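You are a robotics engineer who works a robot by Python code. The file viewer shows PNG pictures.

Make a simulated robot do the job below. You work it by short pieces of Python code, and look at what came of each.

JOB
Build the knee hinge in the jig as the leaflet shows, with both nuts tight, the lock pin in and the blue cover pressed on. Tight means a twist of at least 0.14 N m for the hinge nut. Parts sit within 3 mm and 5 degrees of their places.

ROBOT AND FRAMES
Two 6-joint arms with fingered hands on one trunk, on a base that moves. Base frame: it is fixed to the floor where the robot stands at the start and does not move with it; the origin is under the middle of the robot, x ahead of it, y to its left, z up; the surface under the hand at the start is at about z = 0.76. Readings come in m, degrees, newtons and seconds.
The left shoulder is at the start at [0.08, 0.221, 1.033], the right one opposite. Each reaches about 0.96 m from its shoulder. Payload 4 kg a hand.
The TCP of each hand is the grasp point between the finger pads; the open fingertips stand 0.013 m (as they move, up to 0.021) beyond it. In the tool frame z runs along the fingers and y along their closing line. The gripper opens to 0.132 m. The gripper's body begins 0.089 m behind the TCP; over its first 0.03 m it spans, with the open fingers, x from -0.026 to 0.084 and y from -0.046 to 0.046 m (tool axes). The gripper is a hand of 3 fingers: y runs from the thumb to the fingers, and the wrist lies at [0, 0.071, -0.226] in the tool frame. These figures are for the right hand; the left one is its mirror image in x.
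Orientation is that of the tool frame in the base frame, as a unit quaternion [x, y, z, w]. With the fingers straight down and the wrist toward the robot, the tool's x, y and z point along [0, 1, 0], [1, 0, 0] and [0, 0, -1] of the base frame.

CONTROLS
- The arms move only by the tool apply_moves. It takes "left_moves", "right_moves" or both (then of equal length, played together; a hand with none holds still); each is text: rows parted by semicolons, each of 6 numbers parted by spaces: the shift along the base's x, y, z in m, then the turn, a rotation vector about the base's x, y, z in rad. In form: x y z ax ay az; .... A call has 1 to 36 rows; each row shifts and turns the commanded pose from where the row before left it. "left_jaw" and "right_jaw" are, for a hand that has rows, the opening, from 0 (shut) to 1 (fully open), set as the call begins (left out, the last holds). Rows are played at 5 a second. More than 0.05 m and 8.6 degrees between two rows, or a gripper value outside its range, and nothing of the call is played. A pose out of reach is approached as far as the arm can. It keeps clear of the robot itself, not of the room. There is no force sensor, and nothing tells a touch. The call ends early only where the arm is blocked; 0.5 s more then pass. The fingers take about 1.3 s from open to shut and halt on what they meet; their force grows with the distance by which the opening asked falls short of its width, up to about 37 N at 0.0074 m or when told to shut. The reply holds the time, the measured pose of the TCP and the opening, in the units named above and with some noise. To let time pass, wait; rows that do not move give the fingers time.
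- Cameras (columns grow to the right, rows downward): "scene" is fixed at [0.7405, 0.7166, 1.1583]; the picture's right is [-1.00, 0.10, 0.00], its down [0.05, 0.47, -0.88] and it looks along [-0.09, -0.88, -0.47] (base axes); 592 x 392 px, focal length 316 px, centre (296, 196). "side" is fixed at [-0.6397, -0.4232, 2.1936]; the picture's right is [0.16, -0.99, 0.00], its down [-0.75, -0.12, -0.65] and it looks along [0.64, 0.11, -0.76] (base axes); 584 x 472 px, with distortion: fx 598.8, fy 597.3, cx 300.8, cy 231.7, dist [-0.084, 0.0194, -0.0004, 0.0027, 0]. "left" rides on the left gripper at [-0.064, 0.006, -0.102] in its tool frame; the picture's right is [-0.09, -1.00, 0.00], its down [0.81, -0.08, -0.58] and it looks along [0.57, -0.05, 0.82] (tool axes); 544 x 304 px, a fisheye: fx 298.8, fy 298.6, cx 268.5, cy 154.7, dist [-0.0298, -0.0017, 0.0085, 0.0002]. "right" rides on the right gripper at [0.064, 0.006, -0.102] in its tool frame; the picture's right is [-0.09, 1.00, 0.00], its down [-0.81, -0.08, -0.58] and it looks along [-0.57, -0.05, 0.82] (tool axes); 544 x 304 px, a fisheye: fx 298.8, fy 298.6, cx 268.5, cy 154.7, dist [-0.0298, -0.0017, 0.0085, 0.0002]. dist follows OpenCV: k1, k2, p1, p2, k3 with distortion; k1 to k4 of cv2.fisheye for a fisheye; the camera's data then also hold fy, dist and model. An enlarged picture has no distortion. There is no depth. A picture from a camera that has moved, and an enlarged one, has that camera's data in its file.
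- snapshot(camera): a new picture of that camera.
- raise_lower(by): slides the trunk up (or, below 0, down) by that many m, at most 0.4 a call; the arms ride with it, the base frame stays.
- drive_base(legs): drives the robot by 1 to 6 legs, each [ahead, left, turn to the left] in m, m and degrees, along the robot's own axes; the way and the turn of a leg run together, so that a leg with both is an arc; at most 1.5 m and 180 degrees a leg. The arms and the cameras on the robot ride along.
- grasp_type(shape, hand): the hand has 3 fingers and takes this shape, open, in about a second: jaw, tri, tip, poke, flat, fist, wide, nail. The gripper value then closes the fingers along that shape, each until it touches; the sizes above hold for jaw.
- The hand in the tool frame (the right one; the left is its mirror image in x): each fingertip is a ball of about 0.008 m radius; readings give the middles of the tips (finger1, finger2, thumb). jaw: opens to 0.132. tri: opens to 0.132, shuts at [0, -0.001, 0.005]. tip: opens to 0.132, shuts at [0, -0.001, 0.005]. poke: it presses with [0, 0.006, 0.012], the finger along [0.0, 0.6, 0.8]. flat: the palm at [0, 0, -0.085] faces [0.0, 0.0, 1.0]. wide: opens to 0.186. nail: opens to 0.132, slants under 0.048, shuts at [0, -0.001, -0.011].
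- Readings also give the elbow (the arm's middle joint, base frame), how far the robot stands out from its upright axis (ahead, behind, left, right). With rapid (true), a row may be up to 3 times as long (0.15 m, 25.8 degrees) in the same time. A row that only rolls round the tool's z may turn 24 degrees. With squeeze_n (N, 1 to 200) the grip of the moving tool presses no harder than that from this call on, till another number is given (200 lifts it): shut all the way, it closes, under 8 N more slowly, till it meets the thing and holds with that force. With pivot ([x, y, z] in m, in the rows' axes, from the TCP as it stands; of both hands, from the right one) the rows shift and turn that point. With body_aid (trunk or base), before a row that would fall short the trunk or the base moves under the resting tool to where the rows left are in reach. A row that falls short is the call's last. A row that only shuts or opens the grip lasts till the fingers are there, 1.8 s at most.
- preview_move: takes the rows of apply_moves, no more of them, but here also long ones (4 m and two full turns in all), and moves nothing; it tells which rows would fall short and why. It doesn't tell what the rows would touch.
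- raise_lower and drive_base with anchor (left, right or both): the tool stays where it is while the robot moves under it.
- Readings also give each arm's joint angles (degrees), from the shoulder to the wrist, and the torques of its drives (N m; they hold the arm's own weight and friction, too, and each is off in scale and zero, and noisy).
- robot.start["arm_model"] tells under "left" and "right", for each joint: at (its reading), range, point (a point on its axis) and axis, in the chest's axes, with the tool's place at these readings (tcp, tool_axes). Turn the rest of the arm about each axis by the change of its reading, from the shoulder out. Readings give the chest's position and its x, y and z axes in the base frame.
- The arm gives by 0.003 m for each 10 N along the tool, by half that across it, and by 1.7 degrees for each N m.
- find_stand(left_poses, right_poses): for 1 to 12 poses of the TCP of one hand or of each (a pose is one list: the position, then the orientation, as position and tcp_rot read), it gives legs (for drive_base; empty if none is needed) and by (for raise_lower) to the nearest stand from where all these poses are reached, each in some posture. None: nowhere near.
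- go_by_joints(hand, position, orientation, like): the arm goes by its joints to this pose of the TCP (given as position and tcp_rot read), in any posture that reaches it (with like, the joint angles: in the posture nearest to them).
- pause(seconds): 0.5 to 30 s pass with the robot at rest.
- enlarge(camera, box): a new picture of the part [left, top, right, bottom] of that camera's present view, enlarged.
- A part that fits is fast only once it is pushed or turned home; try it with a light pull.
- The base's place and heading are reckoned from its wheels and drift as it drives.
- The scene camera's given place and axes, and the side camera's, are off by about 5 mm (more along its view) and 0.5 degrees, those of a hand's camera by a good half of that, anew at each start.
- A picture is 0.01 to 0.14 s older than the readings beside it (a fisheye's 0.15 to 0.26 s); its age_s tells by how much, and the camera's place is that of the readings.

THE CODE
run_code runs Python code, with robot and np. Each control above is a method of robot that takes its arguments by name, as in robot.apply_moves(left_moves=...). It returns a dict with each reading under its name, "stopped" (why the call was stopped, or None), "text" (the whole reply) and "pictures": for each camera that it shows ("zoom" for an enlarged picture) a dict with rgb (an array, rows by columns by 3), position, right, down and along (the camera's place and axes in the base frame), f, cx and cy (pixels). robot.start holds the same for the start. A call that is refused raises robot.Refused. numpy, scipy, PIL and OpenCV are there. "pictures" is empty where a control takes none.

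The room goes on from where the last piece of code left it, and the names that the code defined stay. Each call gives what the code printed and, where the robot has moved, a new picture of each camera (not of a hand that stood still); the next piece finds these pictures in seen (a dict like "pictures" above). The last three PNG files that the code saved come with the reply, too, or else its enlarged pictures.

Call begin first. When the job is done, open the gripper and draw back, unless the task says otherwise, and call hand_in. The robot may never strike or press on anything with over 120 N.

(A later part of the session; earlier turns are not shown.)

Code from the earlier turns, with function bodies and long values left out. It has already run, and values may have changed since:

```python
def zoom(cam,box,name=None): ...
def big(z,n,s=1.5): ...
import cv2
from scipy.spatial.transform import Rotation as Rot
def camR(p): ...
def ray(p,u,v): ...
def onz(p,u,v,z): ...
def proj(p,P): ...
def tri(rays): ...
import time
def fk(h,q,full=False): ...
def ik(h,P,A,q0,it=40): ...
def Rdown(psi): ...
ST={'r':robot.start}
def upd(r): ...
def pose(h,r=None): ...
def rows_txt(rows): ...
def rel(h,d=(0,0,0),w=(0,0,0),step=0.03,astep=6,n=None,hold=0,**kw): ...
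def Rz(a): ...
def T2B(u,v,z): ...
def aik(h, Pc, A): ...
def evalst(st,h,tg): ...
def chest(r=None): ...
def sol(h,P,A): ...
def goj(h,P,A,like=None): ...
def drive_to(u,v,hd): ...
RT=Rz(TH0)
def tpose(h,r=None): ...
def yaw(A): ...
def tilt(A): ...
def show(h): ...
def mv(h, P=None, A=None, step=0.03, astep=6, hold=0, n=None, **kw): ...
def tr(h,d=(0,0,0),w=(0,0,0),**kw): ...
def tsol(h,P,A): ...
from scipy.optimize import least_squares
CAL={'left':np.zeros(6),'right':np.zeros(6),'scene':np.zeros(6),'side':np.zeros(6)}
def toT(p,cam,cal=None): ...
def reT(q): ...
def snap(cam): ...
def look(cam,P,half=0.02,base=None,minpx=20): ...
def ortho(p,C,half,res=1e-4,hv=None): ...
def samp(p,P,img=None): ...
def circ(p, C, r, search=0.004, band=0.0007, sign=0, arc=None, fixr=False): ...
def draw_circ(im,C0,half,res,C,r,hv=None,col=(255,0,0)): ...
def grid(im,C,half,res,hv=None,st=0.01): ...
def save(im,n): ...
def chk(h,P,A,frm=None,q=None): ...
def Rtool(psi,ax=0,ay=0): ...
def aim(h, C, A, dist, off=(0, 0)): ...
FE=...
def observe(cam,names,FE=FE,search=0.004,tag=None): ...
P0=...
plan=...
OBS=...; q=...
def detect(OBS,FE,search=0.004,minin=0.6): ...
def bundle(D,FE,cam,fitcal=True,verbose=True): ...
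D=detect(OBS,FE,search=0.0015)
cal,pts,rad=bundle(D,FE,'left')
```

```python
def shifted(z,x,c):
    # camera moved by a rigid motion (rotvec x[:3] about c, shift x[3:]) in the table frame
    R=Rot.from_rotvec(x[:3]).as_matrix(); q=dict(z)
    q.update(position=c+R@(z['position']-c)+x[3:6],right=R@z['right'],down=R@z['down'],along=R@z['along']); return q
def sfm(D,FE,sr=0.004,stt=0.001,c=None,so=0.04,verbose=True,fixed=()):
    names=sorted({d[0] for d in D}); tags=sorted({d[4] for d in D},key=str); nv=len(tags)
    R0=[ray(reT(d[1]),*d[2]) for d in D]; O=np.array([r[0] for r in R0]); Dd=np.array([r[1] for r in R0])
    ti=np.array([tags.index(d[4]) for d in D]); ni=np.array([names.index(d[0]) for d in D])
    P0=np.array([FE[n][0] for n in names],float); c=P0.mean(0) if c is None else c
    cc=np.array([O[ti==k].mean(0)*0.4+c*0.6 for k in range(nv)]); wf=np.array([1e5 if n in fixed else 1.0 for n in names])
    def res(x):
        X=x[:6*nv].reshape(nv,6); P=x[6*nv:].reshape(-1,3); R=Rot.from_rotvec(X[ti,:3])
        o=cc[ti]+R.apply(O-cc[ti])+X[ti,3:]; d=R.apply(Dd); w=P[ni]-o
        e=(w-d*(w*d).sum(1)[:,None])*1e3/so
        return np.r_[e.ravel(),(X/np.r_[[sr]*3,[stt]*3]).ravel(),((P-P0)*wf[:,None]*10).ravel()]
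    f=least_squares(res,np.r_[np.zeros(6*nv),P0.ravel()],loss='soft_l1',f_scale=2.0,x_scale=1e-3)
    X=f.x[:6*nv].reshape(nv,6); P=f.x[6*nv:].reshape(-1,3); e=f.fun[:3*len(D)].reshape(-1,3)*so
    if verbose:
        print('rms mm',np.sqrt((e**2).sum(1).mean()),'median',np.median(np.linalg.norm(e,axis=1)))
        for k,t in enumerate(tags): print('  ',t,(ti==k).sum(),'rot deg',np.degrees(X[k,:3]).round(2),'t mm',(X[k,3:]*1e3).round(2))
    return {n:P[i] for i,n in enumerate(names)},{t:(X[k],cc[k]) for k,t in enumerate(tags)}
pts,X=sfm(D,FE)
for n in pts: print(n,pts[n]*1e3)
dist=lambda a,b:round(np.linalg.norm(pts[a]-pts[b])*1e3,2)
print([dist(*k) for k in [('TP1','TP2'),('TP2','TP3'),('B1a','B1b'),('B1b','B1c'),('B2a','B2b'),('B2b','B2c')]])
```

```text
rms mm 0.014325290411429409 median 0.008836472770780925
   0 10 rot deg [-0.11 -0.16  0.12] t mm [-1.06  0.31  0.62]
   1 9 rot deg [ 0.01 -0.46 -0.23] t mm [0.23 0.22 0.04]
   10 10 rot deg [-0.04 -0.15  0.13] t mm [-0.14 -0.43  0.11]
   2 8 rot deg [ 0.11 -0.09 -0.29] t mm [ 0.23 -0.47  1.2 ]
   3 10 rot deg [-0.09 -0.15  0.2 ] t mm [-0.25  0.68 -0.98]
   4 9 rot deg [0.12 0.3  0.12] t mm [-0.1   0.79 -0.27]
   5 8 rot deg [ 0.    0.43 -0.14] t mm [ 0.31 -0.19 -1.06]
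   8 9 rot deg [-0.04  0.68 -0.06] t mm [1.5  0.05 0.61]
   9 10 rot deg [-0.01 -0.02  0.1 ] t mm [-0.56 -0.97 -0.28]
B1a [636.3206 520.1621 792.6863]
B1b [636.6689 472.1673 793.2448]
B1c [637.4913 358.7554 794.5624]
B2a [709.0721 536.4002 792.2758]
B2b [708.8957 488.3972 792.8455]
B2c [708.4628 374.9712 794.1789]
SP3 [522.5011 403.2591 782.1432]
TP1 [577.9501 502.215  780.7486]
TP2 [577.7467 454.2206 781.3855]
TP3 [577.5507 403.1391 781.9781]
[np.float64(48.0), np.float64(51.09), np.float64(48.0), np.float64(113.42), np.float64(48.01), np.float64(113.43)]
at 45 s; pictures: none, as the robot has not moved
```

```python
def level(pts,groups):
    c=np.mean(list(pts.values()),0)
    def res(x):
        R=Rot.from_rotvec([x[0],x[1],0]); out=[]
        for g in groups:
            z=np.array([R.apply(pts[n]-c)[2] for n in g]); out+=list(z-z.mean())
        return np.array(out)*1e3
    f=least_squares(res,[0,0]); R=Rot.from_rotvec([f.x[0],f.x[1],0]); print('level',np.degrees(f.x),f.fun.round(2))
    return {n:c+R.apply(p-c) for n,p in pts.items()}
pts=level(pts,[['TP1','TP2','TP3','SP3'],['B1a','B1b','B1c','B2a','B2b','B2c']])
for n in pts: FE[n]=(pts[n],FE[n][1]); print(n,pts[n]*1e3)
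def pnp(D,FE,c,sr=0.02,stt=0.005,so=0.03):
    R0=[ray(reT(d[1]),*d[2]) for d in D]; O=np.array([r[0] for r in R0]); Dd=np.array([r[1] for r in R0]); P=np.array([FE[d[0]][0] for d in D])
    def res(x):
        R=Rot.from_rotvec(x[:3]); o=c+R.apply(O-c)+x[3:]; d=R.apply(Dd); w=P-o
        return np.r_[((w-d*(w*d).sum(1)[:,None])*1e3/so).ravel(),x/np.r_[[sr]*3,[stt]*3]]
    f=least_squares(res,np.zeros(6),loss='soft_l1',f_scale=2.0,x_scale=1e-3)
    return f.x,np.linalg.norm(f.fun[:-6].reshape(-1,3),axis=1)*so
LOG=[]
def probe(lbl,h='left',names=('TP1','TP3','SP3','B1a','B1c','B2a','B2c'),FEx=None):
    FEx=FEx or FE
    r=upd(robot.pause(seconds=0.5)); P,A=tpose(h)
    D=detect(observe(h,names,FEx),FEx,search=0.003); x,e=pnp(D,FEx,P)
    LOG.append(dict(h=h,r={k:v for k,v in r.items() if k!='pictures'},x=x,D=[(d[0],{k:v for k,v in d[1]['raw'].items() if k!='rgb'},d[2]) for d in D]))
    print(f'{lbl:8s}',(P*1e3).round(1),'err rot',np.degrees(x[:3]).round(2),'t',(x[3:]*1e3).round(2),len(D),e.max().round(2),r[h+'_joint angles'])
t0=time.time()
probe('start')
for lbl,d,w in [('+u',(.005,0,0),(0,0,0)),('+u',(.005,0,0),(0,0,0)),('-u',(-.002,0,0),(0,0,0)),('-u',(-.008,0,0),(0,0,0)),('+v',(0,.005,0),(0,0,0)),('-v',(0,-.002,0),(0,0,0)),('-v',(0,-.008,0),(0,0,0)),('+z',(0,0,.01),(0,0,0)),('-z',(0,0,-.01),(0,0,0)),('+yaw',(0,0,0),(0,0,4)),('-yaw',(0,0,0),(0,0,-4))]:
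    tr('left',d,w); probe(lbl)
print(time.time()-t0); save(seen['left']['rgb'],'l1.png')
```

```text
level [ 0.6776 -0.1696] [-0.05  0.02  0.01  0.01  0.01  0.   -0.02  0.01  0.01 -0.  ]
B1a [636.3073 520.1089 793.5204]
B1b [636.6548 472.1108 793.5123]
B1c [637.4753 358.6913 793.4911]
B2a [709.0594 536.3495 793.5173]
B2b [708.8821 488.343  793.5189]
B2c [708.4473 374.9093 793.5095]
SP3 [522.5216 403.3408 781.2587]
TP1 [577.9727 502.3053 781.1986]
TP2 [577.7682 454.3067 781.2672]
TP3 [577.5714 403.2218 781.2551]
start    [578.7 520.9 883.8] err rot [ 0.67 -0.31  0.13] t [-0.49 -1.61  0.6 ] 7 0.02 [18.4, -19.7, 0.0, 110.3, -17.5, -53.9, -152.3]
+u       [584.2 521.7 884. ] err rot [ 0.71 -0.27  0.14] t [-1.8  -0.19  0.62] 7 0.03 [18.7, -18.9, 0.0, 109.8, -17.2, -54.0, -152.7]
+u       [589.2 521.7 884.5] err rot [ 0.68 -0.31  0.07] t [-1.15 -1.16  0.5 ] 7 0.02 [19.1, -18.2, 0.0, 109.3, -16.9, -54.1, -153.2]
-u       [588.2 521.4 885.1] err rot [ 0.74 -0.31  0.08] t [-1.8  -1.77 -0.57] 7 0.01 [19.0, -18.4, 0.0, 109.4, -17.0, -54.0, -153.0]
-u       [580.4 522.4 883.1] err rot [ 0.65 -0.22  0.16] t [-1.3   0.06  0.06] 7 0.02 [18.5, -19.6, 0.0, 110.3, -17.4, -53.9, -152.4]
+v       [580.7 527.3 884.3] err rot [ 0.7 -0.3  0.2] t [-0.71 -0.73  0.33] 7 0.02 [19.6, -19.7, 0.0, 110.3, -16.6, -53.5, -153.7]
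-v       [579.8 525.  884.2] err rot [ 0.68 -0.27  0.16] t [-0.51 -0.43  1.28] 7 0.01 [19.2, -19.7, 0.0, 110.4, -16.9, -53.7, -153.2]
-v       [579.4 516.6 884.5] err rot [ 0.7  -0.29  0.15] t [-0.97 -0.81  1.08] 7 0.03 [17.4, -19.6, 0.0, 110.2, -18.2, -54.2, -151.1]
+z       [579.8 515.7 893. ] err rot [ 0.72 -0.21  0.11] t [-2.14 -1.42  0.47] 7 0.02 [17.3, -19.7, 0.0, 112.1, -17.9, -55.9, -151.6]
-z       [579.5 516.5 882.6] err rot [ 0.7  -0.26  0.1 ] t [-1.44 -1.8   0.76] 7 0.03 [17.3, -19.6, 0.0, 110.1, -18.3, -54.1, -150.9]
+yaw     [580.  516.8 882.6] err rot [ 0.8  -0.15  0.08] t [-0.94 -1.03  0.33] 7 0.02 [16.4, -19.2, 0.0, 109.8, -21.4, -55.8, -145.6]
-yaw     [579.7 516.6 883.2] err rot [ 0.7  -0.29  0.13] t [-1.08 -1.39  0.24] 7 0.03 [17.3, -19.4, 0.0, 110.1, -18.3, -54.5, -151.0]
87.64642333984375
at 58 s; pictures: scene, left, side, l1.png
```

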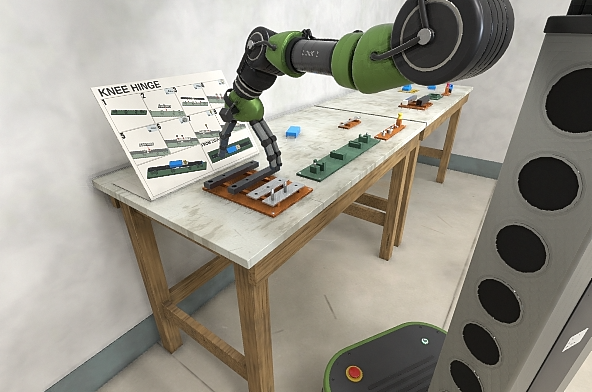

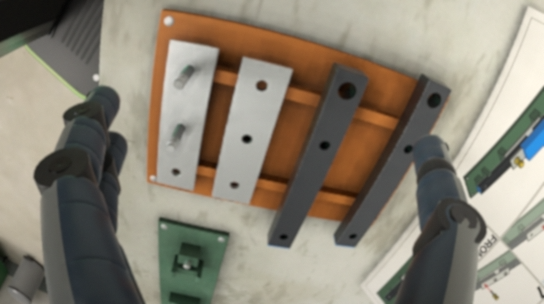

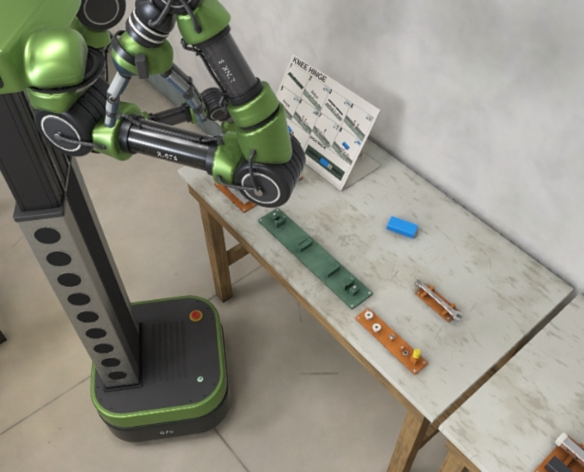

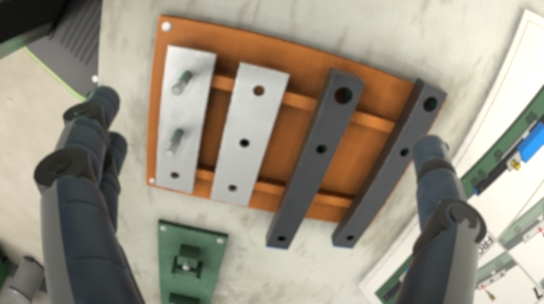

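```python
def camoff(L):
    P,A=tpose(L['h'],L['r']); raw=L['D'][0][1]; o=RT.T@raw['position']; return (A.T@(o-P)*1e3).round(2)
for L in LOG: print(camoff(L),L['r']['chest position'],L['r']['chest axes'][2])
def probe(lbl,h='left',names=('TP1','SP3','B1a','B2c'),FEx=None,wait=0.5):
    FEx=FEx or FE
    r=upd(robot.pause(seconds=wait)); P,A=tpose(h)
    D=detect(observe(h,names,FEx),FEx,search=0.003); x,e=pnp(D,FEx,P)
    LOG.append(dict(h=h,r={k:v for k,v in r.items() if k!='pictures'},x=x,D=[(d[0],{k:v for k,v in d[1]['raw'].items() if k!='rgb'},d[2]) for d in D]))
    print(f'{lbl:8s}',(P*1e3).round(1),'true',((P+x[3:])*1e3).round(2),'err rot',np.degrees(x[:3]).round(2),'t',(x[3:]*1e3).round(2),len(D),e.max().round(2),r[h+'_joint angles'])
probe('rest');probe('rest');probe('rest',wait=3)
for lbl,d in [('0',(0,0,0)),('0',(0,0,0)),('+u.5',(.0005,0,0)),('+u.5',(.0005,0,0)),('+u.5',(.0005,0,0)),('-u.5',(-.0005,0,0)),('-u.5',(-.0005,0,0)),('-z1',(0,0,-.001)),('-z1',(0,0,-.001)),('-z1',(0,0,-.001))]:
    tr('left',d); probe(lbl)
```

```text
[ -65.09    4.4  -102.39] [0.3315, 0.2547, 1.5095] [0.0, -0.0019, 1.0]
[ -63.07    3.88 -102.39] [0.3315, 0.2546, 1.5095] [0.0, -0.0019, 1.0]
[ -64.54    3.95 -102.09] [0.3315, 0.2547, 1.5095] [0.0, -0.0019, 1.0]
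[ -65.5     3.71 -102.29] [0.3316, 0.2546, 1.5095] [0.0001, -0.0019, 1.0]
[ -62.18    4.98 -103.7 ] [0.3315, 0.2546, 1.5095] [0.0, -0.0019, 1.0]
[ -63.34    5.56 -102.  ] [0.3315, 0.2546, 1.5095] [0.0, -0.0019, 1.0]
[ -63.55    5.22 -101.69] [0.3315, 0.2547, 1.5095] [0.0, -0.0019, 1.0]
[ -64.27    5.19 -101.09] [0.3315, 0.2547, 1.5095] [0.0, -0.0018, 1.0]
[ -65.23    4.36 -103.89] [0.3315, 0.2546, 1.5095] [0.0, -0.0019, 1.0]
[ -65.08    5.2  -102.29] [0.3315, 0.2546, 1.5095] [0.0, -0.0019, 1.0]
[ -64.59    5.45 -102.62] [0.3315, 0.2546, 1.5095] [0.0, -0.0019, 1.0]
[ -64.54    5.28 -102.85] [0.3315, 0.2546, 1.5095] [0.0, -0.0019, 1.0]
rest     [579.6 516.5 883.2] true [578.58 515.16 883.38] err rot [ 0.68 -0.29  0.13] t [-1.   -1.38  0.18] 4 0.01 [17.3, -19.4, 0.0, 110.1, -18.3, -54.6, -150.9]
rest     [579.7 516.6 883.2] true [578.63 515.31 883.39] err rot [ 0.68 -0.28  0.12] t [-1.03 -1.3   0.19] 4 0.01 [17.3, -19.4, 0.0, 110.1, -18.3, -54.6, -150.9]
rest     [579.7 516.6 883.2] true [578.64 515.31 883.39] err rot [ 0.68 -0.28  0.12] t [-1.02 -1.3   0.19] 4 0.01 [17.3, -19.4, 0.0, 110.1, -18.3, -54.6, -150.9]
0        [579.7 516.6 883.2] true [578.7  515.24 883.38] err rot [ 0.67 -0.28  0.12] t [-0.95 -1.37  0.18] 4 0.01 [17.3, -19.4, 0.0, 110.1, -18.3, -54.6, -150.9]
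0        [579.7 516.6 883.2] true [578.7  515.23 883.38] err rot [ 0.67 -0.29  0.13] t [-0.96 -1.38  0.18] 4 0.01 [17.3, -19.4, 0.0, 110.1, -18.3, -54.6, -150.9]
+u.5     [579.5 517.1 883.7] true [577.38 516.36 884.21] err rot [ 0.67 -0.25 -0.01] t [-2.1  -0.76  0.51] 4 0.01 [17.4, -19.4, 0.0, 110.1, -18.2, -54.6, -151.2]
+u.5     [581.4 516.8 883.8] true [580.9  516.05 884.93] err rot [ 0.62 -0.18  0.13] t [-0.55 -0.79  1.13] 4 0.02 [17.4, -19.1, 0.0, 109.9, -18.2, -54.7, -151.2]
+u.5     [581.7 516.4 884.1] true [580.14 515.25 885.13] err rot [ 0.58 -0.26  0.04] t [-1.55 -1.14  1.03] 4 0.02 [17.6, -19.0, 0.0, 109.8, -18.1, -54.6, -151.3]
-u.5     [581.7 516.4 884.1] true [580.13 515.21 885.15] err rot [ 0.59 -0.27  0.04] t [-1.57 -1.18  1.05] 4 0.02 [17.6, -19.0, 0.0, 109.8, -18.1, -54.6, -151.3]
-u.5     [582.2 516.9 883.3] true [580.04 515.76 883.97] err rot [ 0.62 -0.27  0.1 ] t [-2.19 -1.09  0.67] 4 0.01 [17.5, -19.3, 0.0, 109.9, -18.1, -54.5, -151.2]
-z1      [580.3 517.4 882.4] true [578.22 516.38 883.09] err rot [ 0.63 -0.25  0.1 ] t [-2.06 -1.04  0.69] 4 0.01 [17.5, -19.3, 0.0, 109.8, -18.2, -54.4, -151.1]
-z1      [580.4 517.5 881.7] true [579.36 516.28 882.45] err rot [ 0.73 -0.21  0.17] t [-1.08 -1.27  0.75] 4 0.02 [17.4, -19.2, 0.0, 109.6, -18.3, -54.2, -151.0]
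-z1      [579.4 516.3 880. ] true [577.91 515.46 881.2 ] err rot [ 0.68 -0.26  0.1 ] t [-1.51 -0.81  1.2 ] 4 0.01 [17.4, -19.2, 0.0, 109.4, -18.3, -54.0, -150.9]
at 71 s; pictures: scene, left, side, 362_zoom.png, 363_zoom.png, 364_zoom.png
```

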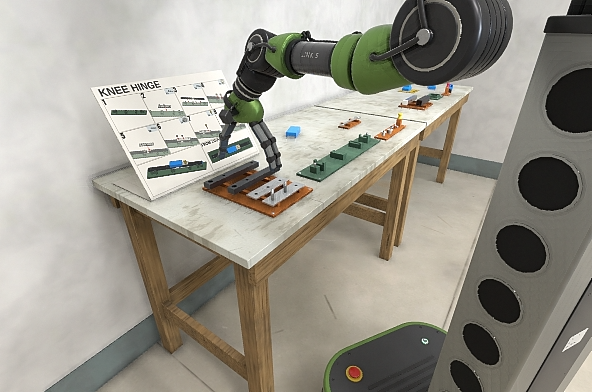

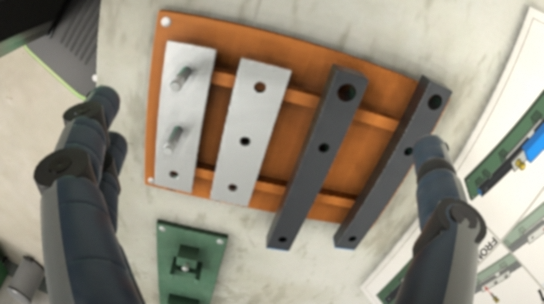

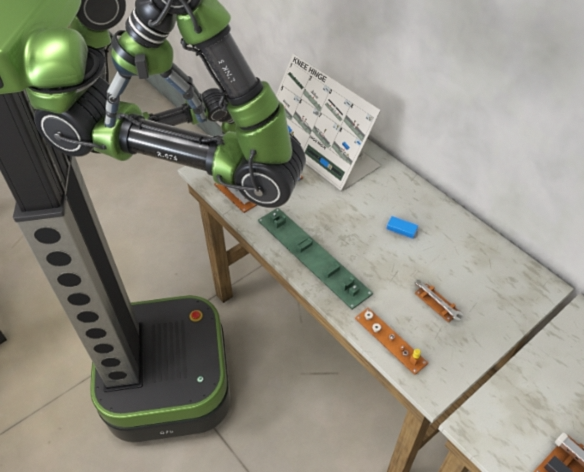

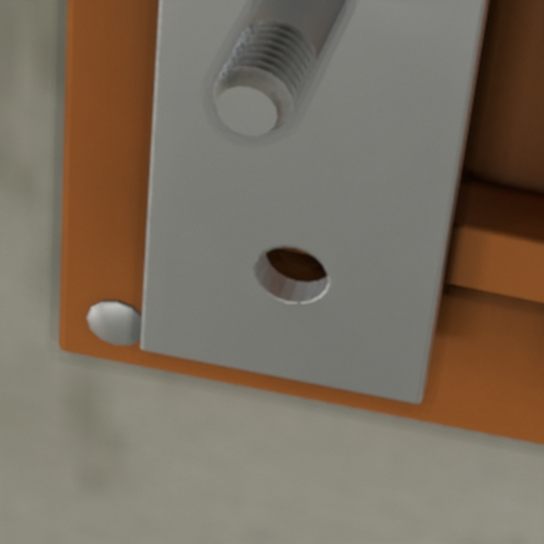

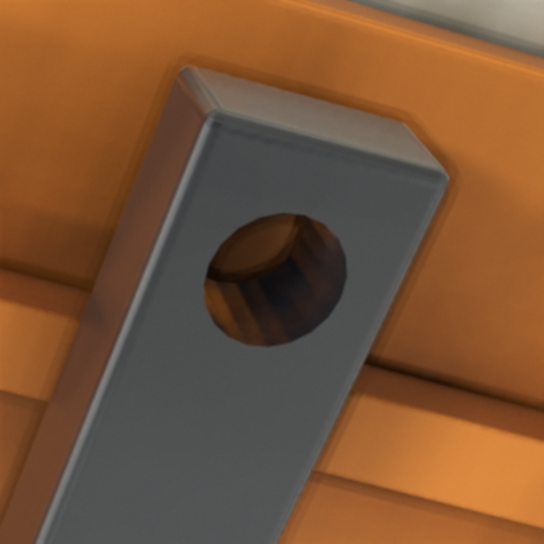

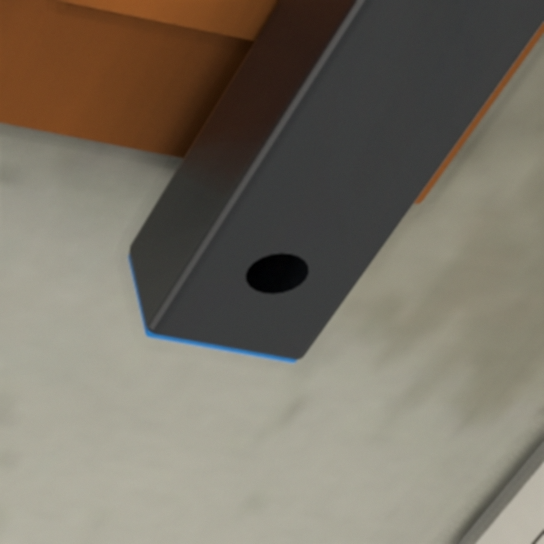

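```python
def nommount(h):
    p=robot.start['pictures'][h]; P,A=pose(h,robot.start); return A.T@camR(p)
print(nommount('left'),nommount('right'))
Ms={'left':[],'right':[]}
for L in LOG:
    P,A=pose('left',L['r']); Ms['left'].append(Rot.from_matrix(A.T@camR(L['D'][0][1])))
Mm=Rot.concatenate(Ms['left']).mean(); print(Mm.as_matrix(), np.degrees([(m*Mm.inv()).as_rotvec() for m in Ms['left']]).std(0))
print(np.mean([camoff(L) for L in LOG],0),np.std([camoff(L) for L in LOG],0))
MR={'left':Mm.as_matrix()}; MP={'left':np.array([-0.064,0.006,-0.102]),'right':np.array([0.064,0.006,-0.102])}
MR['right']=np.diag([-1,1,1])@MR['left']@np.diag([-1,1,1])
def cam2tcp(h,o,R,cal=None):
    cal=CAL[h] if cal is None else cal
    Rn=R@Rot.from_rotvec(cal[:3]).as_matrix().T; on=o-Rn@cal[3:6]; A=Rn@MR[h].T; return on-A@MP[h],A
def truecam(L):
    P,A=tpose(L['h'],L['r']); z=shifted(toT(L['D'][0][1],L['h']),L['x'],P); return z['position'],camR(z)
lb=['start','+5u','+5u','-2u','-8u','+5v','-2v','-8v','+10z','-10z','+yaw','-yaw','r','r','r','0','0','+.5u','+.5u','+.5u','-.5u','-.5u','-1z','-1z','-1z']
pp=None
for l,L in zip(lb,LOG):
    P,A=cam2tcp('left',*truecam(L)); Pm,Am=tpose('left',L['r']); c,C=chest(L['r']); Pq=RT.T@(c+C@fk('left',L['r']['left_joint angles'])[0])
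    print(f'{l:6s}',(P*1e3).round(2),'step',((P-pp)*1e3).round(2) if pp is not None else '','psi %.2f'%yaw(A),A[:2,2].round(4),'true-read',((P-Pm)*1e3).round(2),'true-fk',((P-Pq)*1e3).round(2)); pp=P
```

```text
[[-0.0907  0.8149  0.5725]
 [-0.9959 -0.0732 -0.0536]
 [-0.0018 -0.575   0.8181]] [[-0.0944 -0.8146 -0.5723]
 [ 0.9955 -0.0774 -0.054 ]
 [-0.0003 -0.5749  0.8183]]
[[-0.0916  0.8146  0.5727]
 [-0.9958 -0.0746 -0.0531]
 [-0.0005 -0.5752  0.818 ]] [0.0354 0.0586 0.0482]
[ -64.266     4.7724 -102.3344] [0.7379 0.721  0.7013]
start  [579.57 520.71 884.8 ] step  psi 190.24 [0.0057 0.0138] true-read [ 0.89 -0.22  1.  ] true-fk [ 1.03 -0.78  0.29]
+5u    [584.69 520.94 885.07] step [5.12 0.23 0.27] psi 190.24 [0.0056 0.0135] true-read [ 0.49 -0.81  1.07] true-fk [ 0.27 -0.35 -0.11]
+5u    [589.95 521.42 885.12] step [5.26 0.48 0.05] psi 190.23 [0.0055 0.0136] true-read [ 0.8  -0.27  0.62] true-fk [ 0.8  -0.85 -0.22]
-2u    [588.45 521.41 884.93] step [-1.51 -0.01 -0.19] psi 190.24 [0.0056 0.0136] true-read [ 0.23  0.01 -0.17] true-fk [ 0.45 -0.55 -0.11]
-8u    [580.56 520.93 884.83] step [-7.89 -0.48 -0.1 ] psi 190.24 [0.0055 0.0138] true-read [ 0.14 -1.51  1.73] true-fk [ 0.92 -0.59 -0.19]
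+5v    [580.45 525.96 884.64] step [-0.11  5.04 -0.19] psi 190.23 [0.0056 0.0137] true-read [-0.25 -1.35  0.34] true-fk [ 0.64 -0.31  0.1 ]
-2v    [580.1  524.29 885.19] step [-0.34 -1.67  0.55] psi 190.24 [0.0055 0.0137] true-read [ 0.35 -0.75  0.99] true-fk [ 0.56 -0.35  0.02]
-8v    [579.24 516.13 884.7 ] step [-0.86 -8.16 -0.49] psi 190.23 [0.0056 0.0138] true-read [-0.2  -0.42  0.2 ] true-fk [ 0.97 -0.78  0.33]
+10z   [579.21 515.67 895.46] step [-0.04 -0.46 10.76] psi 190.23 [0.0054 0.0137] true-read [-0.6  -0.    2.46] true-fk [ 0.53 -0.68  0.1 ]
-10z   [578.77 515.84 883.72] step [ -0.44   0.16 -11.74] psi 190.24 [0.0055 0.0135] true-read [-0.74 -0.64  1.12] true-fk [ 0.47 -0.55 -0.09]
+yaw   [579.69 516.15 883.78] step [0.92 0.31 0.07] psi 193.99 [0.0041 0.0155] true-read [-0.34 -0.65  1.18] true-fk [ 0.85 -0.39  0.01]
-yaw   [579.06 515.86 884.29] step [-0.63 -0.29  0.5 ] psi 190.31 [0.0013 0.0155] true-read [-0.6  -0.75  1.09] true-fk [ 0.12 -0.7  -0.2 ]
r      [579.01 515.88 884.23] step [-0.05  0.02 -0.06] psi 190.32 [0.0013 0.0152] true-read [-0.58 -0.66  1.03] true-fk [ 0.44 -0.62 -0.16]
r      [579.05 515.89 884.24] step [0.04 0.   0.01] psi 190.31 [0.0012 0.0151] true-read [-0.61 -0.72  1.04] true-fk [ 0.48 -0.61 -0.15]
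r      [579.05 515.89 884.23] step [ 0.01  0.   -0.  ] psi 190.31 [0.0012 0.0151] true-read [-0.61 -0.72  1.03] true-fk [ 0.48 -0.61 -0.15]
0      [579.05 515.89 884.22] step [ 0.    0.   -0.01] psi 190.31 [0.0012 0.0151] true-read [-0.6  -0.72  1.02] true-fk [ 0.49 -0.61 -0.16]
0      [579.05 515.89 884.23] step [-0.01 -0.    0.  ] psi 190.31 [0.0012 0.0151] true-read [-0.61 -0.72  1.03] true-fk [ 0.48 -0.61 -0.16]
+.5u   [579.87 516.36 884.96] step [0.82 0.47 0.73] psi 190.31 [0.0012 0.0152] true-read [ 0.39 -0.76  1.26] true-fk [ 1.39 -0.78  0.62]
+.5u   [581.23 515.99 884.63] step [ 1.36 -0.37 -0.33] psi 190.31 [0.001  0.0152] true-read [-0.22 -0.85  0.83] true-fk [ 0.88 -0.81  0.15]
+.5u   [582.   516.52 884.29] step [ 0.77  0.53 -0.34] psi 190.31 [0.0011 0.015 ] true-read [0.3  0.12 0.19] true-fk [ 0.55 -0.82 -0.1 ]
-.5u   [581.98 516.47 884.31] step [-0.02 -0.04  0.03] psi 190.32 [0.0011 0.0151] true-read [0.28 0.08 0.21] true-fk [ 0.53 -0.86 -0.08]
-.5u   [580.47 516.54 884.05] step [-1.5   0.07 -0.26] psi 190.31 [0.0013 0.0153] true-read [-1.75 -0.31  0.75] true-fk [ 1.46 -0.6   0.52]
-1z    [580.39 516.4  883.58] step [-0.09 -0.14 -0.48] psi 190.32 [0.0012 0.0153] true-read [ 0.11 -1.02  1.18] true-fk [ 1.33 -0.95  0.6 ]
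-1z    [580.32 516.23 882.07] step [-0.06 -0.17 -1.51] psi 190.31 [0.0011 0.0151] true-read [-0.11 -1.32  0.37] true-fk [ 0.3  -0.51 -0.31]
-1z    [580.26 516.08 880.76] step [-0.06 -0.14 -1.31] psi 190.32 [0.0012 0.0153] true-read [ 0.84 -0.19  0.76] true-fk [ 0.36 -0.46 -0.41]
at 71 s; pictures: none, as the robot has not moved
```

```python
PP=[None]
def probe(lbl,h='left',names=('TP1','SP3','B2c'),FEx=None,wait=0.5,quiet=False):
    FEx=FEx or FE
    r=upd(robot.pause(seconds=wait)); P,A=tpose(h)
    D=detect(observe(h,names,FEx),FEx,search=0.003); x,e=pnp(D,FEx,P)
    L=dict(h=h,r={k:v for k,v in r.items() if k!='pictures'},x=x,D=[(d[0],{k:v for k,v in d[1]['raw'].items() if k!='rgb'},d[2]) for d in D]); 
    L['cam']=truecam(L); LOG.append(L)
    Pt,At=cam2tcp(h,*L['cam'])
    if not quiet: print(f'{lbl:8s}',(Pt*1e3).round(2),'step',((Pt-PP[0])*1e3).round(2) if PP[0] is not None else '','psi %.2f'%yaw(At),At[:2,2].round(4),'true-read',((Pt-P)*1e3).round(2),len(D),e.max().round(2)); PP[0]=Pt
    return Pt,At
for L in LOG: L['cam']=truecam(L)
nm=('TP1','SP3','B1a','B2c')
probe('rest',names=nm)
for lbl,d in [('+.2u',(.0002,0,0))]*6+[('-.2u',(-.0002,0,0))]*6+[('+.3v',(0,.0003,0))]*4:
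    tr('left',d); probe(lbl,names=nm)
tr('left',(0,0,0.003),n=10); probe('+3z/10',names=nm)
tr('left',(0,0,-0.003),n=10); probe('-3z/10',names=nm)
tr('left',(0,0,0.003),n=30); probe('+3z/30',names=nm)
tr('left',(0,0,-0.003),n=30); probe('-3z/30',names=nm)
save(np.zeros((8,8,3),np.uint8),'l1.png')
```

```text
rest     [580.26 516.09 880.79] step  psi 190.31 [0.0012 0.0154] true-read [ 0.83 -0.18  0.79] 4 0.01
+.2u     [580.15 515.95 881.49] step [-0.11 -0.14  0.7 ] psi 190.31 [0.0012 0.0154] true-read [-0.18 -1.11 -0.91] 4 0.01
+.2u     [580.92 516.45 881.09] step [ 0.77  0.5  -0.4 ] psi 190.31 [0.0012 0.0155] true-read [0.14 0.06 1.39] 4 0.01
+.2u     [581.51 515.46 881.83] step [ 0.59 -0.99  0.74] psi 190.32 [0.0013 0.0149] true-read [-0.54 -1.91  0.83] 4 0.02
+.2u     [581.48 515.47 881.81] step [-0.03  0.01 -0.02] psi 190.32 [0.0012 0.0151] true-read [-0.57 -1.9   0.81] 4 0.02
+.2u     [581.48 515.47 881.81] step [-0.    0.    0.01] psi 190.31 [0.0011 0.0152] true-read [-0.57 -1.9   0.91] 4 0.02
+.2u     [582.04 515.75 882.  ] step [0.56 0.28 0.19] psi 190.32 [0.0012 0.0149] true-read [-0.79  0.5   0.1 ] 4 0.03
-.2u     [581.95 515.77 881.98] step [-0.09  0.02 -0.02] psi 190.32 [0.0012 0.0151] true-read [-0.81  0.44  0.08] 4 0.02
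-.2u     [581.97 515.75 882.  ] step [ 0.02 -0.02  0.02] psi 190.31 [0.0011 0.0152] true-read [-0.93  0.43  0.1 ] 4 0.01
-.2u     [581.97 515.76 882.  ] step [-0.    0.01 -0.  ] psi 190.31 [0.0011 0.0152] true-read [-0.93  0.44  0.1 ] 4 0.01
-.2u     [580.49 515.84 881.73] step [-1.48  0.08 -0.27] psi 190.32 [0.0013 0.0152] true-read [-0.46 -2.02  1.23] 4 0.01
-.2u     [581.22 516.37 881.35] step [ 0.73  0.53 -0.38] psi 190.31 [0.0011 0.0154] true-read [0.06 0.58 0.75] 4 0.01
-.2u     [581.25 516.34 881.36] step [ 0.02 -0.04  0.01] psi 190.32 [0.0011 0.0152] true-read [0.09 0.54 0.76] 4 0.02
+.3v     [581.16 516.21 882.07] step [-0.09 -0.13  0.71] psi 190.32 [0.0012 0.0153] true-read [ 0.97 -1.    0.87] 4 0.02
+.3v     [581.18 516.23 882.05] step [ 0.02  0.02 -0.02] psi 190.31 [0.0011 0.0152] true-read [ 0.91 -1.05  0.85] 4 0.02
+.3v     [580.51 516.96 882.78] step [-0.67  0.74  0.74] psi 190.31 [0.0012 0.0153] true-read [-0.02 -0.93  0.68] 4 0.01
+.3v     [580.53 516.92 882.75] step [ 0.02 -0.04 -0.03] psi 190.31 [0.0012 0.0153] true-read [-0.   -0.98  0.65] 4 0.01
+3z/10   [580.78 517.33 884.85] step [0.26 0.41 2.1 ] psi 190.31 [0.0011 0.0155] true-read [ 0.58 -0.94  1.05] 4 0.01
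-3z/10   [580.61 516.8  882.22] step [-0.18 -0.53 -2.63] psi 190.31 [0.0011 0.0152] true-read [-0.2  -0.01  1.72] 4 0.01
+3z/30   [581.1  517.   884.99] step [0.49 0.2  2.77] psi 190.31 [0.0012 0.0153] true-read [-0.22 -1.05  0.59] 4 0.01
-3z/30   [580.46 517.64 882.35] step [-0.64  0.64 -2.64] psi 190.32 [0.0011 0.0153] true-read [-0.09 -1.6  -0.35] 4 0.01
at 104 s; pictures: scene, side, l1.png
```

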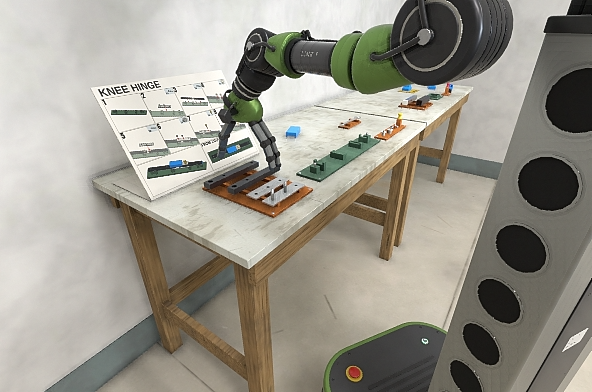

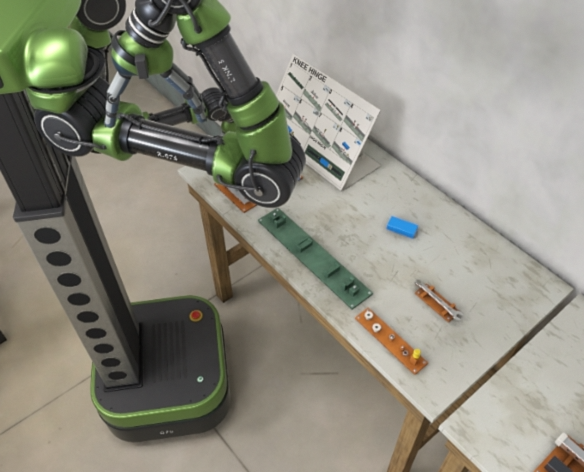

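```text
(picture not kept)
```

```python
def views_from(D,FEx):
    out=[]
    for t in sorted({d[4] for d in D},key=str):
        Dt=[d for d in D if d[4]==t]
        if len(Dt)<4: continue
        z=reT(Dt[0][1]); c=z['position']; x,e=pnp(Dt,FEx,c,sr=0.05,stt=0.02); zz=shifted(z,x,c)
        raw=Dt[0][1]['raw']; out.append((RT.T@raw['position'],RT.T@camR(raw),zz['position'],camR(zz)))
    return out
def handeye(V,c0,fixscale=False):
    def res(x):
        G=Rot.from_rotvec(x[6:9]).as_matrix(); out=[]
        for on,Rn,ot,Rt in V:
            o=c0+(1+x[12])*(G@(ot-c0))+x[9:12]; R=G@Rt
            out+=list(np.degrees(Rot.from_matrix(R@(Rn@Rot.from_rotvec(x[:3]).as_matrix()).T).as_rotvec())/0.05)+list((o-on-Rn@x[3:6])*1e3/0.65)
        return np.r_[out,x[3:6]/0.003,x[12]/(1e-6 if fixscale else 0.01)]
    f=least_squares(res,np.zeros(13),x_scale=1e-3); sd=np.sqrt(np.diag(np.linalg.inv(f.jac.T@f.jac)))
    print('cal rot',np.degrees(f.x[:3]),'t',f.x[3:6]*1e3,'+-',sd[3:6]*1e3,'\n model rot',np.degrees(f.x[6:9]),'t',f.x[9:12]*1e3,'+-',sd[9:12]*1e3,'scale',f.x[12],'+-',sd[12])
    e=f.fun[:-4].reshape(-1,6); print('norm. rms',np.sqrt((e**2).mean(0)).round(2)); return f.x
V=views_from(D,FE)
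V2=[(RT.T@L['D'][0][1]['position'],RT.T@camR(L['D'][0][1]),*L['cam']) for L in LOG[:12]]
c0=np.mean([FE[n][0] for n in FE],0)
x=handeye(V+V2,c0); x=handeye(V+V2,c0,True)
```

```text
cal rot [ 0.1463  0.0152 -0.0176] t [-1.7302 -2.1243 -0.8298] +- [0.4644 0.5177 1.6469] 
 model rot [0.0213 0.0206 0.4995] t [-0.3805 -0.3239 -0.0841] +- [0.5184 0.4528 0.7843] scale -0.006071827702888219 +- 0.006357641282016522
norm. rms [0.95 1.07 1.06 0.79 0.84 0.73]
cal rot [ 0.1453  0.0151 -0.0181] t [-1.7204 -2.1177 -2.2401] +- [0.4644 0.5176 0.729 ] 
 model rot [0.0202 0.0205 0.4999] t [-0.176  -0.3587 -0.1479] +- [0.4722 0.4515 0.7815] scale -1.5021150324770113e-10 +- 9.999999926301084e-07
norm. rms [0.95 1.07 1.06 0.78 0.85 0.76]
at 104 s; pictures: none, as the robot has not moved
```

```python
CAL['left']=x[:6].copy(); G=Rot.from_rotvec([0,0,x[8]]).as_matrix()
for n in FE: FE[n]=(c0+G@(FE[n][0]-c0)+x[9:12],FE[n][1]); print(n,FE[n][0]*1e3)
def fkT(h,r=None):
    r=r or ST['r']; c,C=chest(r); T,A=fk(h,r[h+'_joint angles']); return RT.T@(c+C@T),RT.T@C@A
mv('left',[0.55,0.42,1.02],Rdown(185))
upd(robot.raise_lower(by=-0.13)); show('left')
A=Rtool(185,0,-25); P=aim('left',[0.543,0.24,0.78],A,0.215); print(P,chk('left',P,A))
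mv('left',P,A); upd(robot.pause(seconds=0.5)); show('left')
b=snap('left'); C=[0.55,0.2,0.785]
save(grid(ortho(b,C,0.06,2.5e-4,0.16),C,0.06,2.5e-4,0.16,0.02),'l1.png')
JV=[]
z1=look('left',[0.55,0.28,0.78],0.04,b); z2=look('left',[0.55,0.175,0.78],0.03,b)
big(np.hstack([z1['rgb'],z2['rgb']]),'l2.png',1.6)
```

```text
TP1 [577.3543 501.4971 781.0506]
TP2 [577.5685 453.4986 781.1193]
TP3 [577.8174 402.4139 781.1072]
SP3 [522.7686 402.0526 781.1107]
B1a [635.5312 519.809  793.3725]
B1b [636.2975 471.8158 793.3644]
B1c [638.1075 358.4077 793.3431]
B2a [708.1389 536.6837 793.3694]
B2b [708.3805 488.6776 793.371 ]
B2c [708.9354 375.2443 793.3615]
left P [0.5498 0.4184 0.8906] psi 184.59 z-axis [ 0.0022 -0.0052 -1.    ] w 0.1321 q [-4.0, -15.9, 0.0, 130.4, -24.1, -81.9, -144.3] t 108.0
[0.5355 0.2619 0.872 ] (np.float64(11.6), array([ -31.7,   11.7,    0. ,   93.7,  -47.6, -103.4, -134.6]), np.float64(1.005))
left P [0.5361 0.2629 0.8721] psi 184.82 z-axis [-0.0363  0.4193 -0.9071] w 0.1321 q [-31.9, 11.5, 0.0, 94.5, -47.7, -103.7, -134.7] t 110.4
at 110 s; pictures: scene, right, left, side, l1.png, l2.png
```

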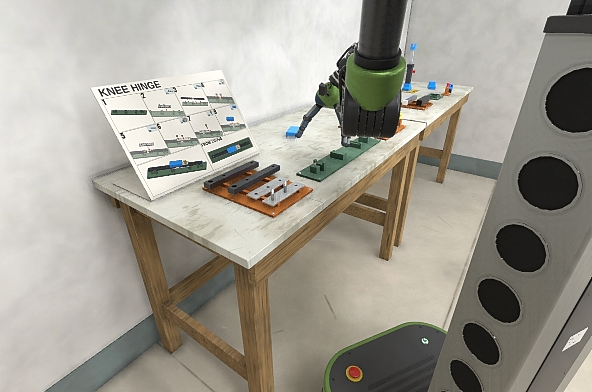

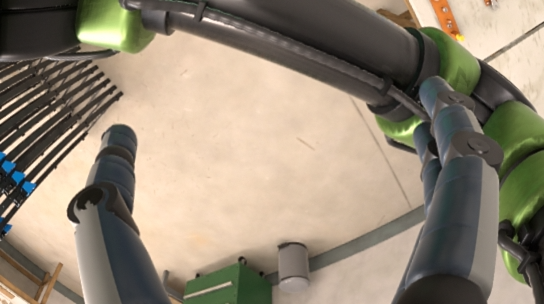

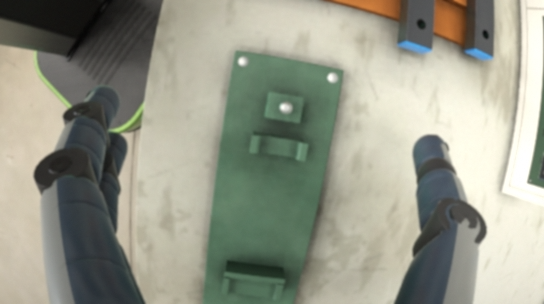

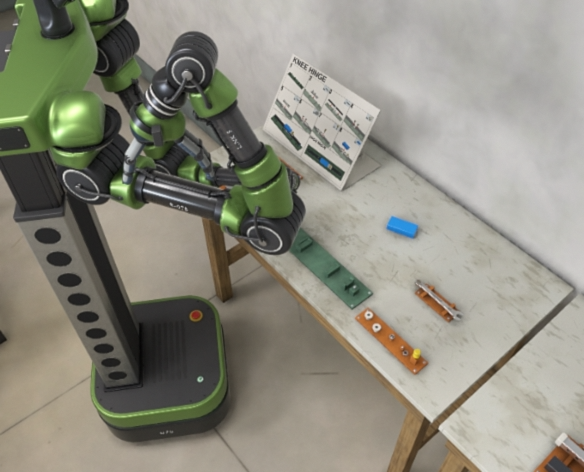

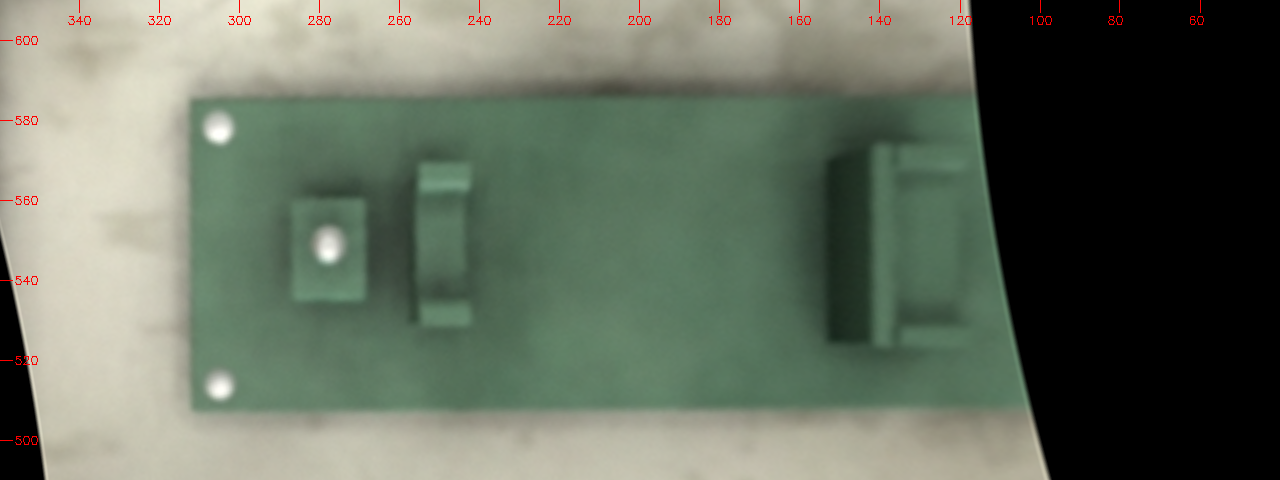

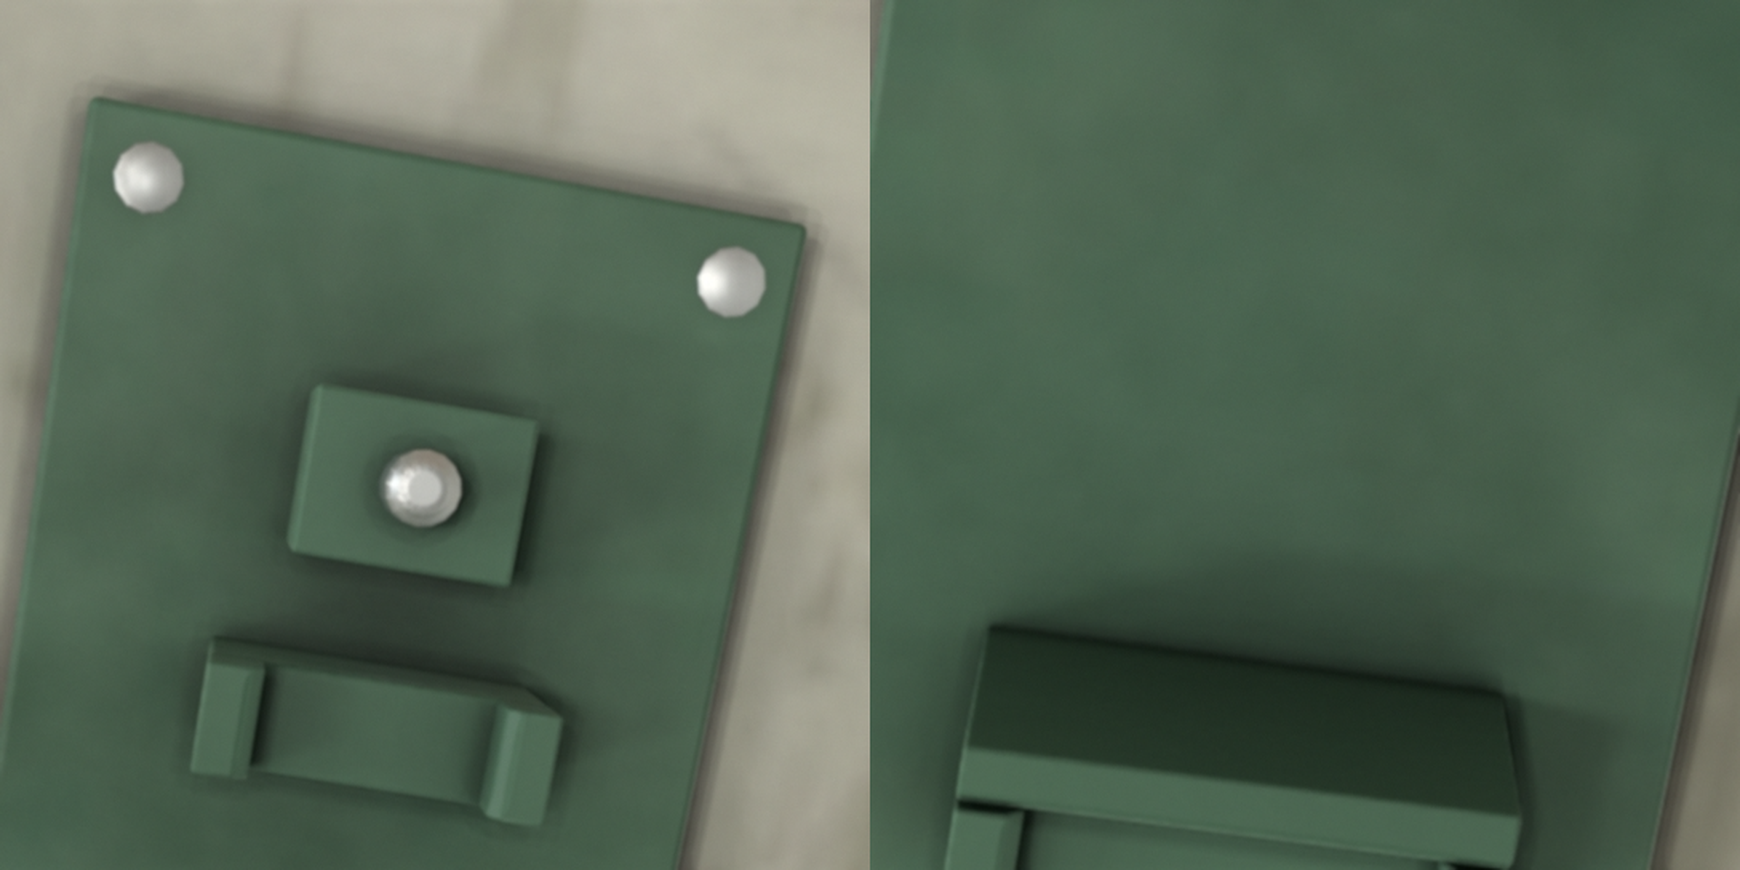

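```python
JP={'sLn':[0.511,0.305,0.768],'sLf':[0.581,0.305,0.768],'pinL':[0.5485,0.278,0.795],'gL':[0.549,0.249,0.79],'pkL':[0.549,0.135,0.785],'pkR':[0.549,0.015,0.785],'gR':[0.549,-0.06,0.79],'pinR':[0.549,-0.09,0.795],'sRn':[0.513,-0.118,0.768],'sRf':[0.583,-0.118,0.768]}
def meta(h):
    r=ST['r']; return dict(h=h,tp=tpose(h),fk=fkT(h),q=r[h+'_joint angles'],w=r[h+'_width'],t=r['time'])
def survey(h,PTS,half=0.016):
    b=snap(h); v=dict(meta=meta(h),base=b,z={})
    for n,C in PTS.items():
        z=look(h,C,0.03 if n[:2] in('pk','gL','gR') else half,b)
        if z is not None: v['z'][n]=z
    return v
JV=[survey('left',JP)]
for C,psi,ay,dist in [([0.545,0.13,0.78],185,-25,0.215),([0.545,0.04,0.78],180,-20,0.215),([0.545,0.0,0.78],180,0,0.225),([0.545,0.07,0.78],225,0,0.225),([0.545,0.2,0.78],215,0,0.225),([0.545,0.2,0.78],180,0,0.225),([0.545,0.09,0.78],180,0,0.225)]:
    A=Rtool(psi,0,ay); P=aim('left',C,A,dist); c=chk('left',P,A); print(P,c)
    if c[0]<2: continue
    r=mv('left',P,A); upd(robot.pause(seconds=0.5))
    if r['stopped']: break
    JV.append(survey('left',JP)); print(list(JV[-1]['z']))
big(np.hstack([cv2.resize(JV[1]['z'][k]['rgb'],(544,544)) for k in ('pkL',)]+[cv2.resize(JV[2]['z'][k]['rgb'],(544,544)) for k in ('pkR',)]),'l2.png',1.6)
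```

```text
[0.5375 0.1519 0.872 ] (np.float64(11.5), array([ -36.9,   27.8,    0. ,   70.1,  -46.6, -102. , -125.4]), np.float64(1.032))
['pkL', 'pkR']
[0.5394 0.0704 0.8697] (np.float64(15.5), array([ -39.6,   38.3,    0. ,   53.4,  -43.9,  -92.8, -119.1]), np.float64(1.08))
['pkL', 'pkR', 'gR']
[0.5389 0.0649 0.862 ] (np.float64(24.3), array([ -37.1,   25.4,    0. ,   75.9,  -36.5,  -84.8, -114.5]), np.float64(1.058))
['pkR', 'gR', 'pinR', 'sRn', 'sRf']
[0.4947 0.1116 0.862 ] (np.float64(0.0), array([ -39.5,   24.6,    0. ,   77.2,  -39.9, -115. ,  -78.2]), np.float64(1.055))
[0.5027 0.2497 0.862 ] (np.float64(5.2), array([ -32.2,    3.8,    0. ,  105.8,  -42.5, -109.8,  -97.2]), np.float64(1.009))
['sLn', 'sLf', 'pinL', 'gL', 'pkL', 'pkR', 'gR', 'pinR', 'sRn', 'sRf']
[0.5389 0.2649 0.862 ] (np.float64(10.1), array([ -24.9,   -1.5,    0. ,  111.7,  -32. ,  -85.5, -129.2]), np.float64(1.005))
['sLn', 'sLf', 'pinL', 'gL', 'pkL', 'pkR']
[0.5389 0.1549 0.862 ] (np.float64(27.9), array([ -32.8,   12.6,    0. ,   94.4,  -35. ,  -87.1, -121.3]), np.float64(1.008))
['pkL', 'pkR', 'gR', 'pinR', 'sRn', 'sRf']
at 122 s; pictures: scene, left, side, l2.png
```

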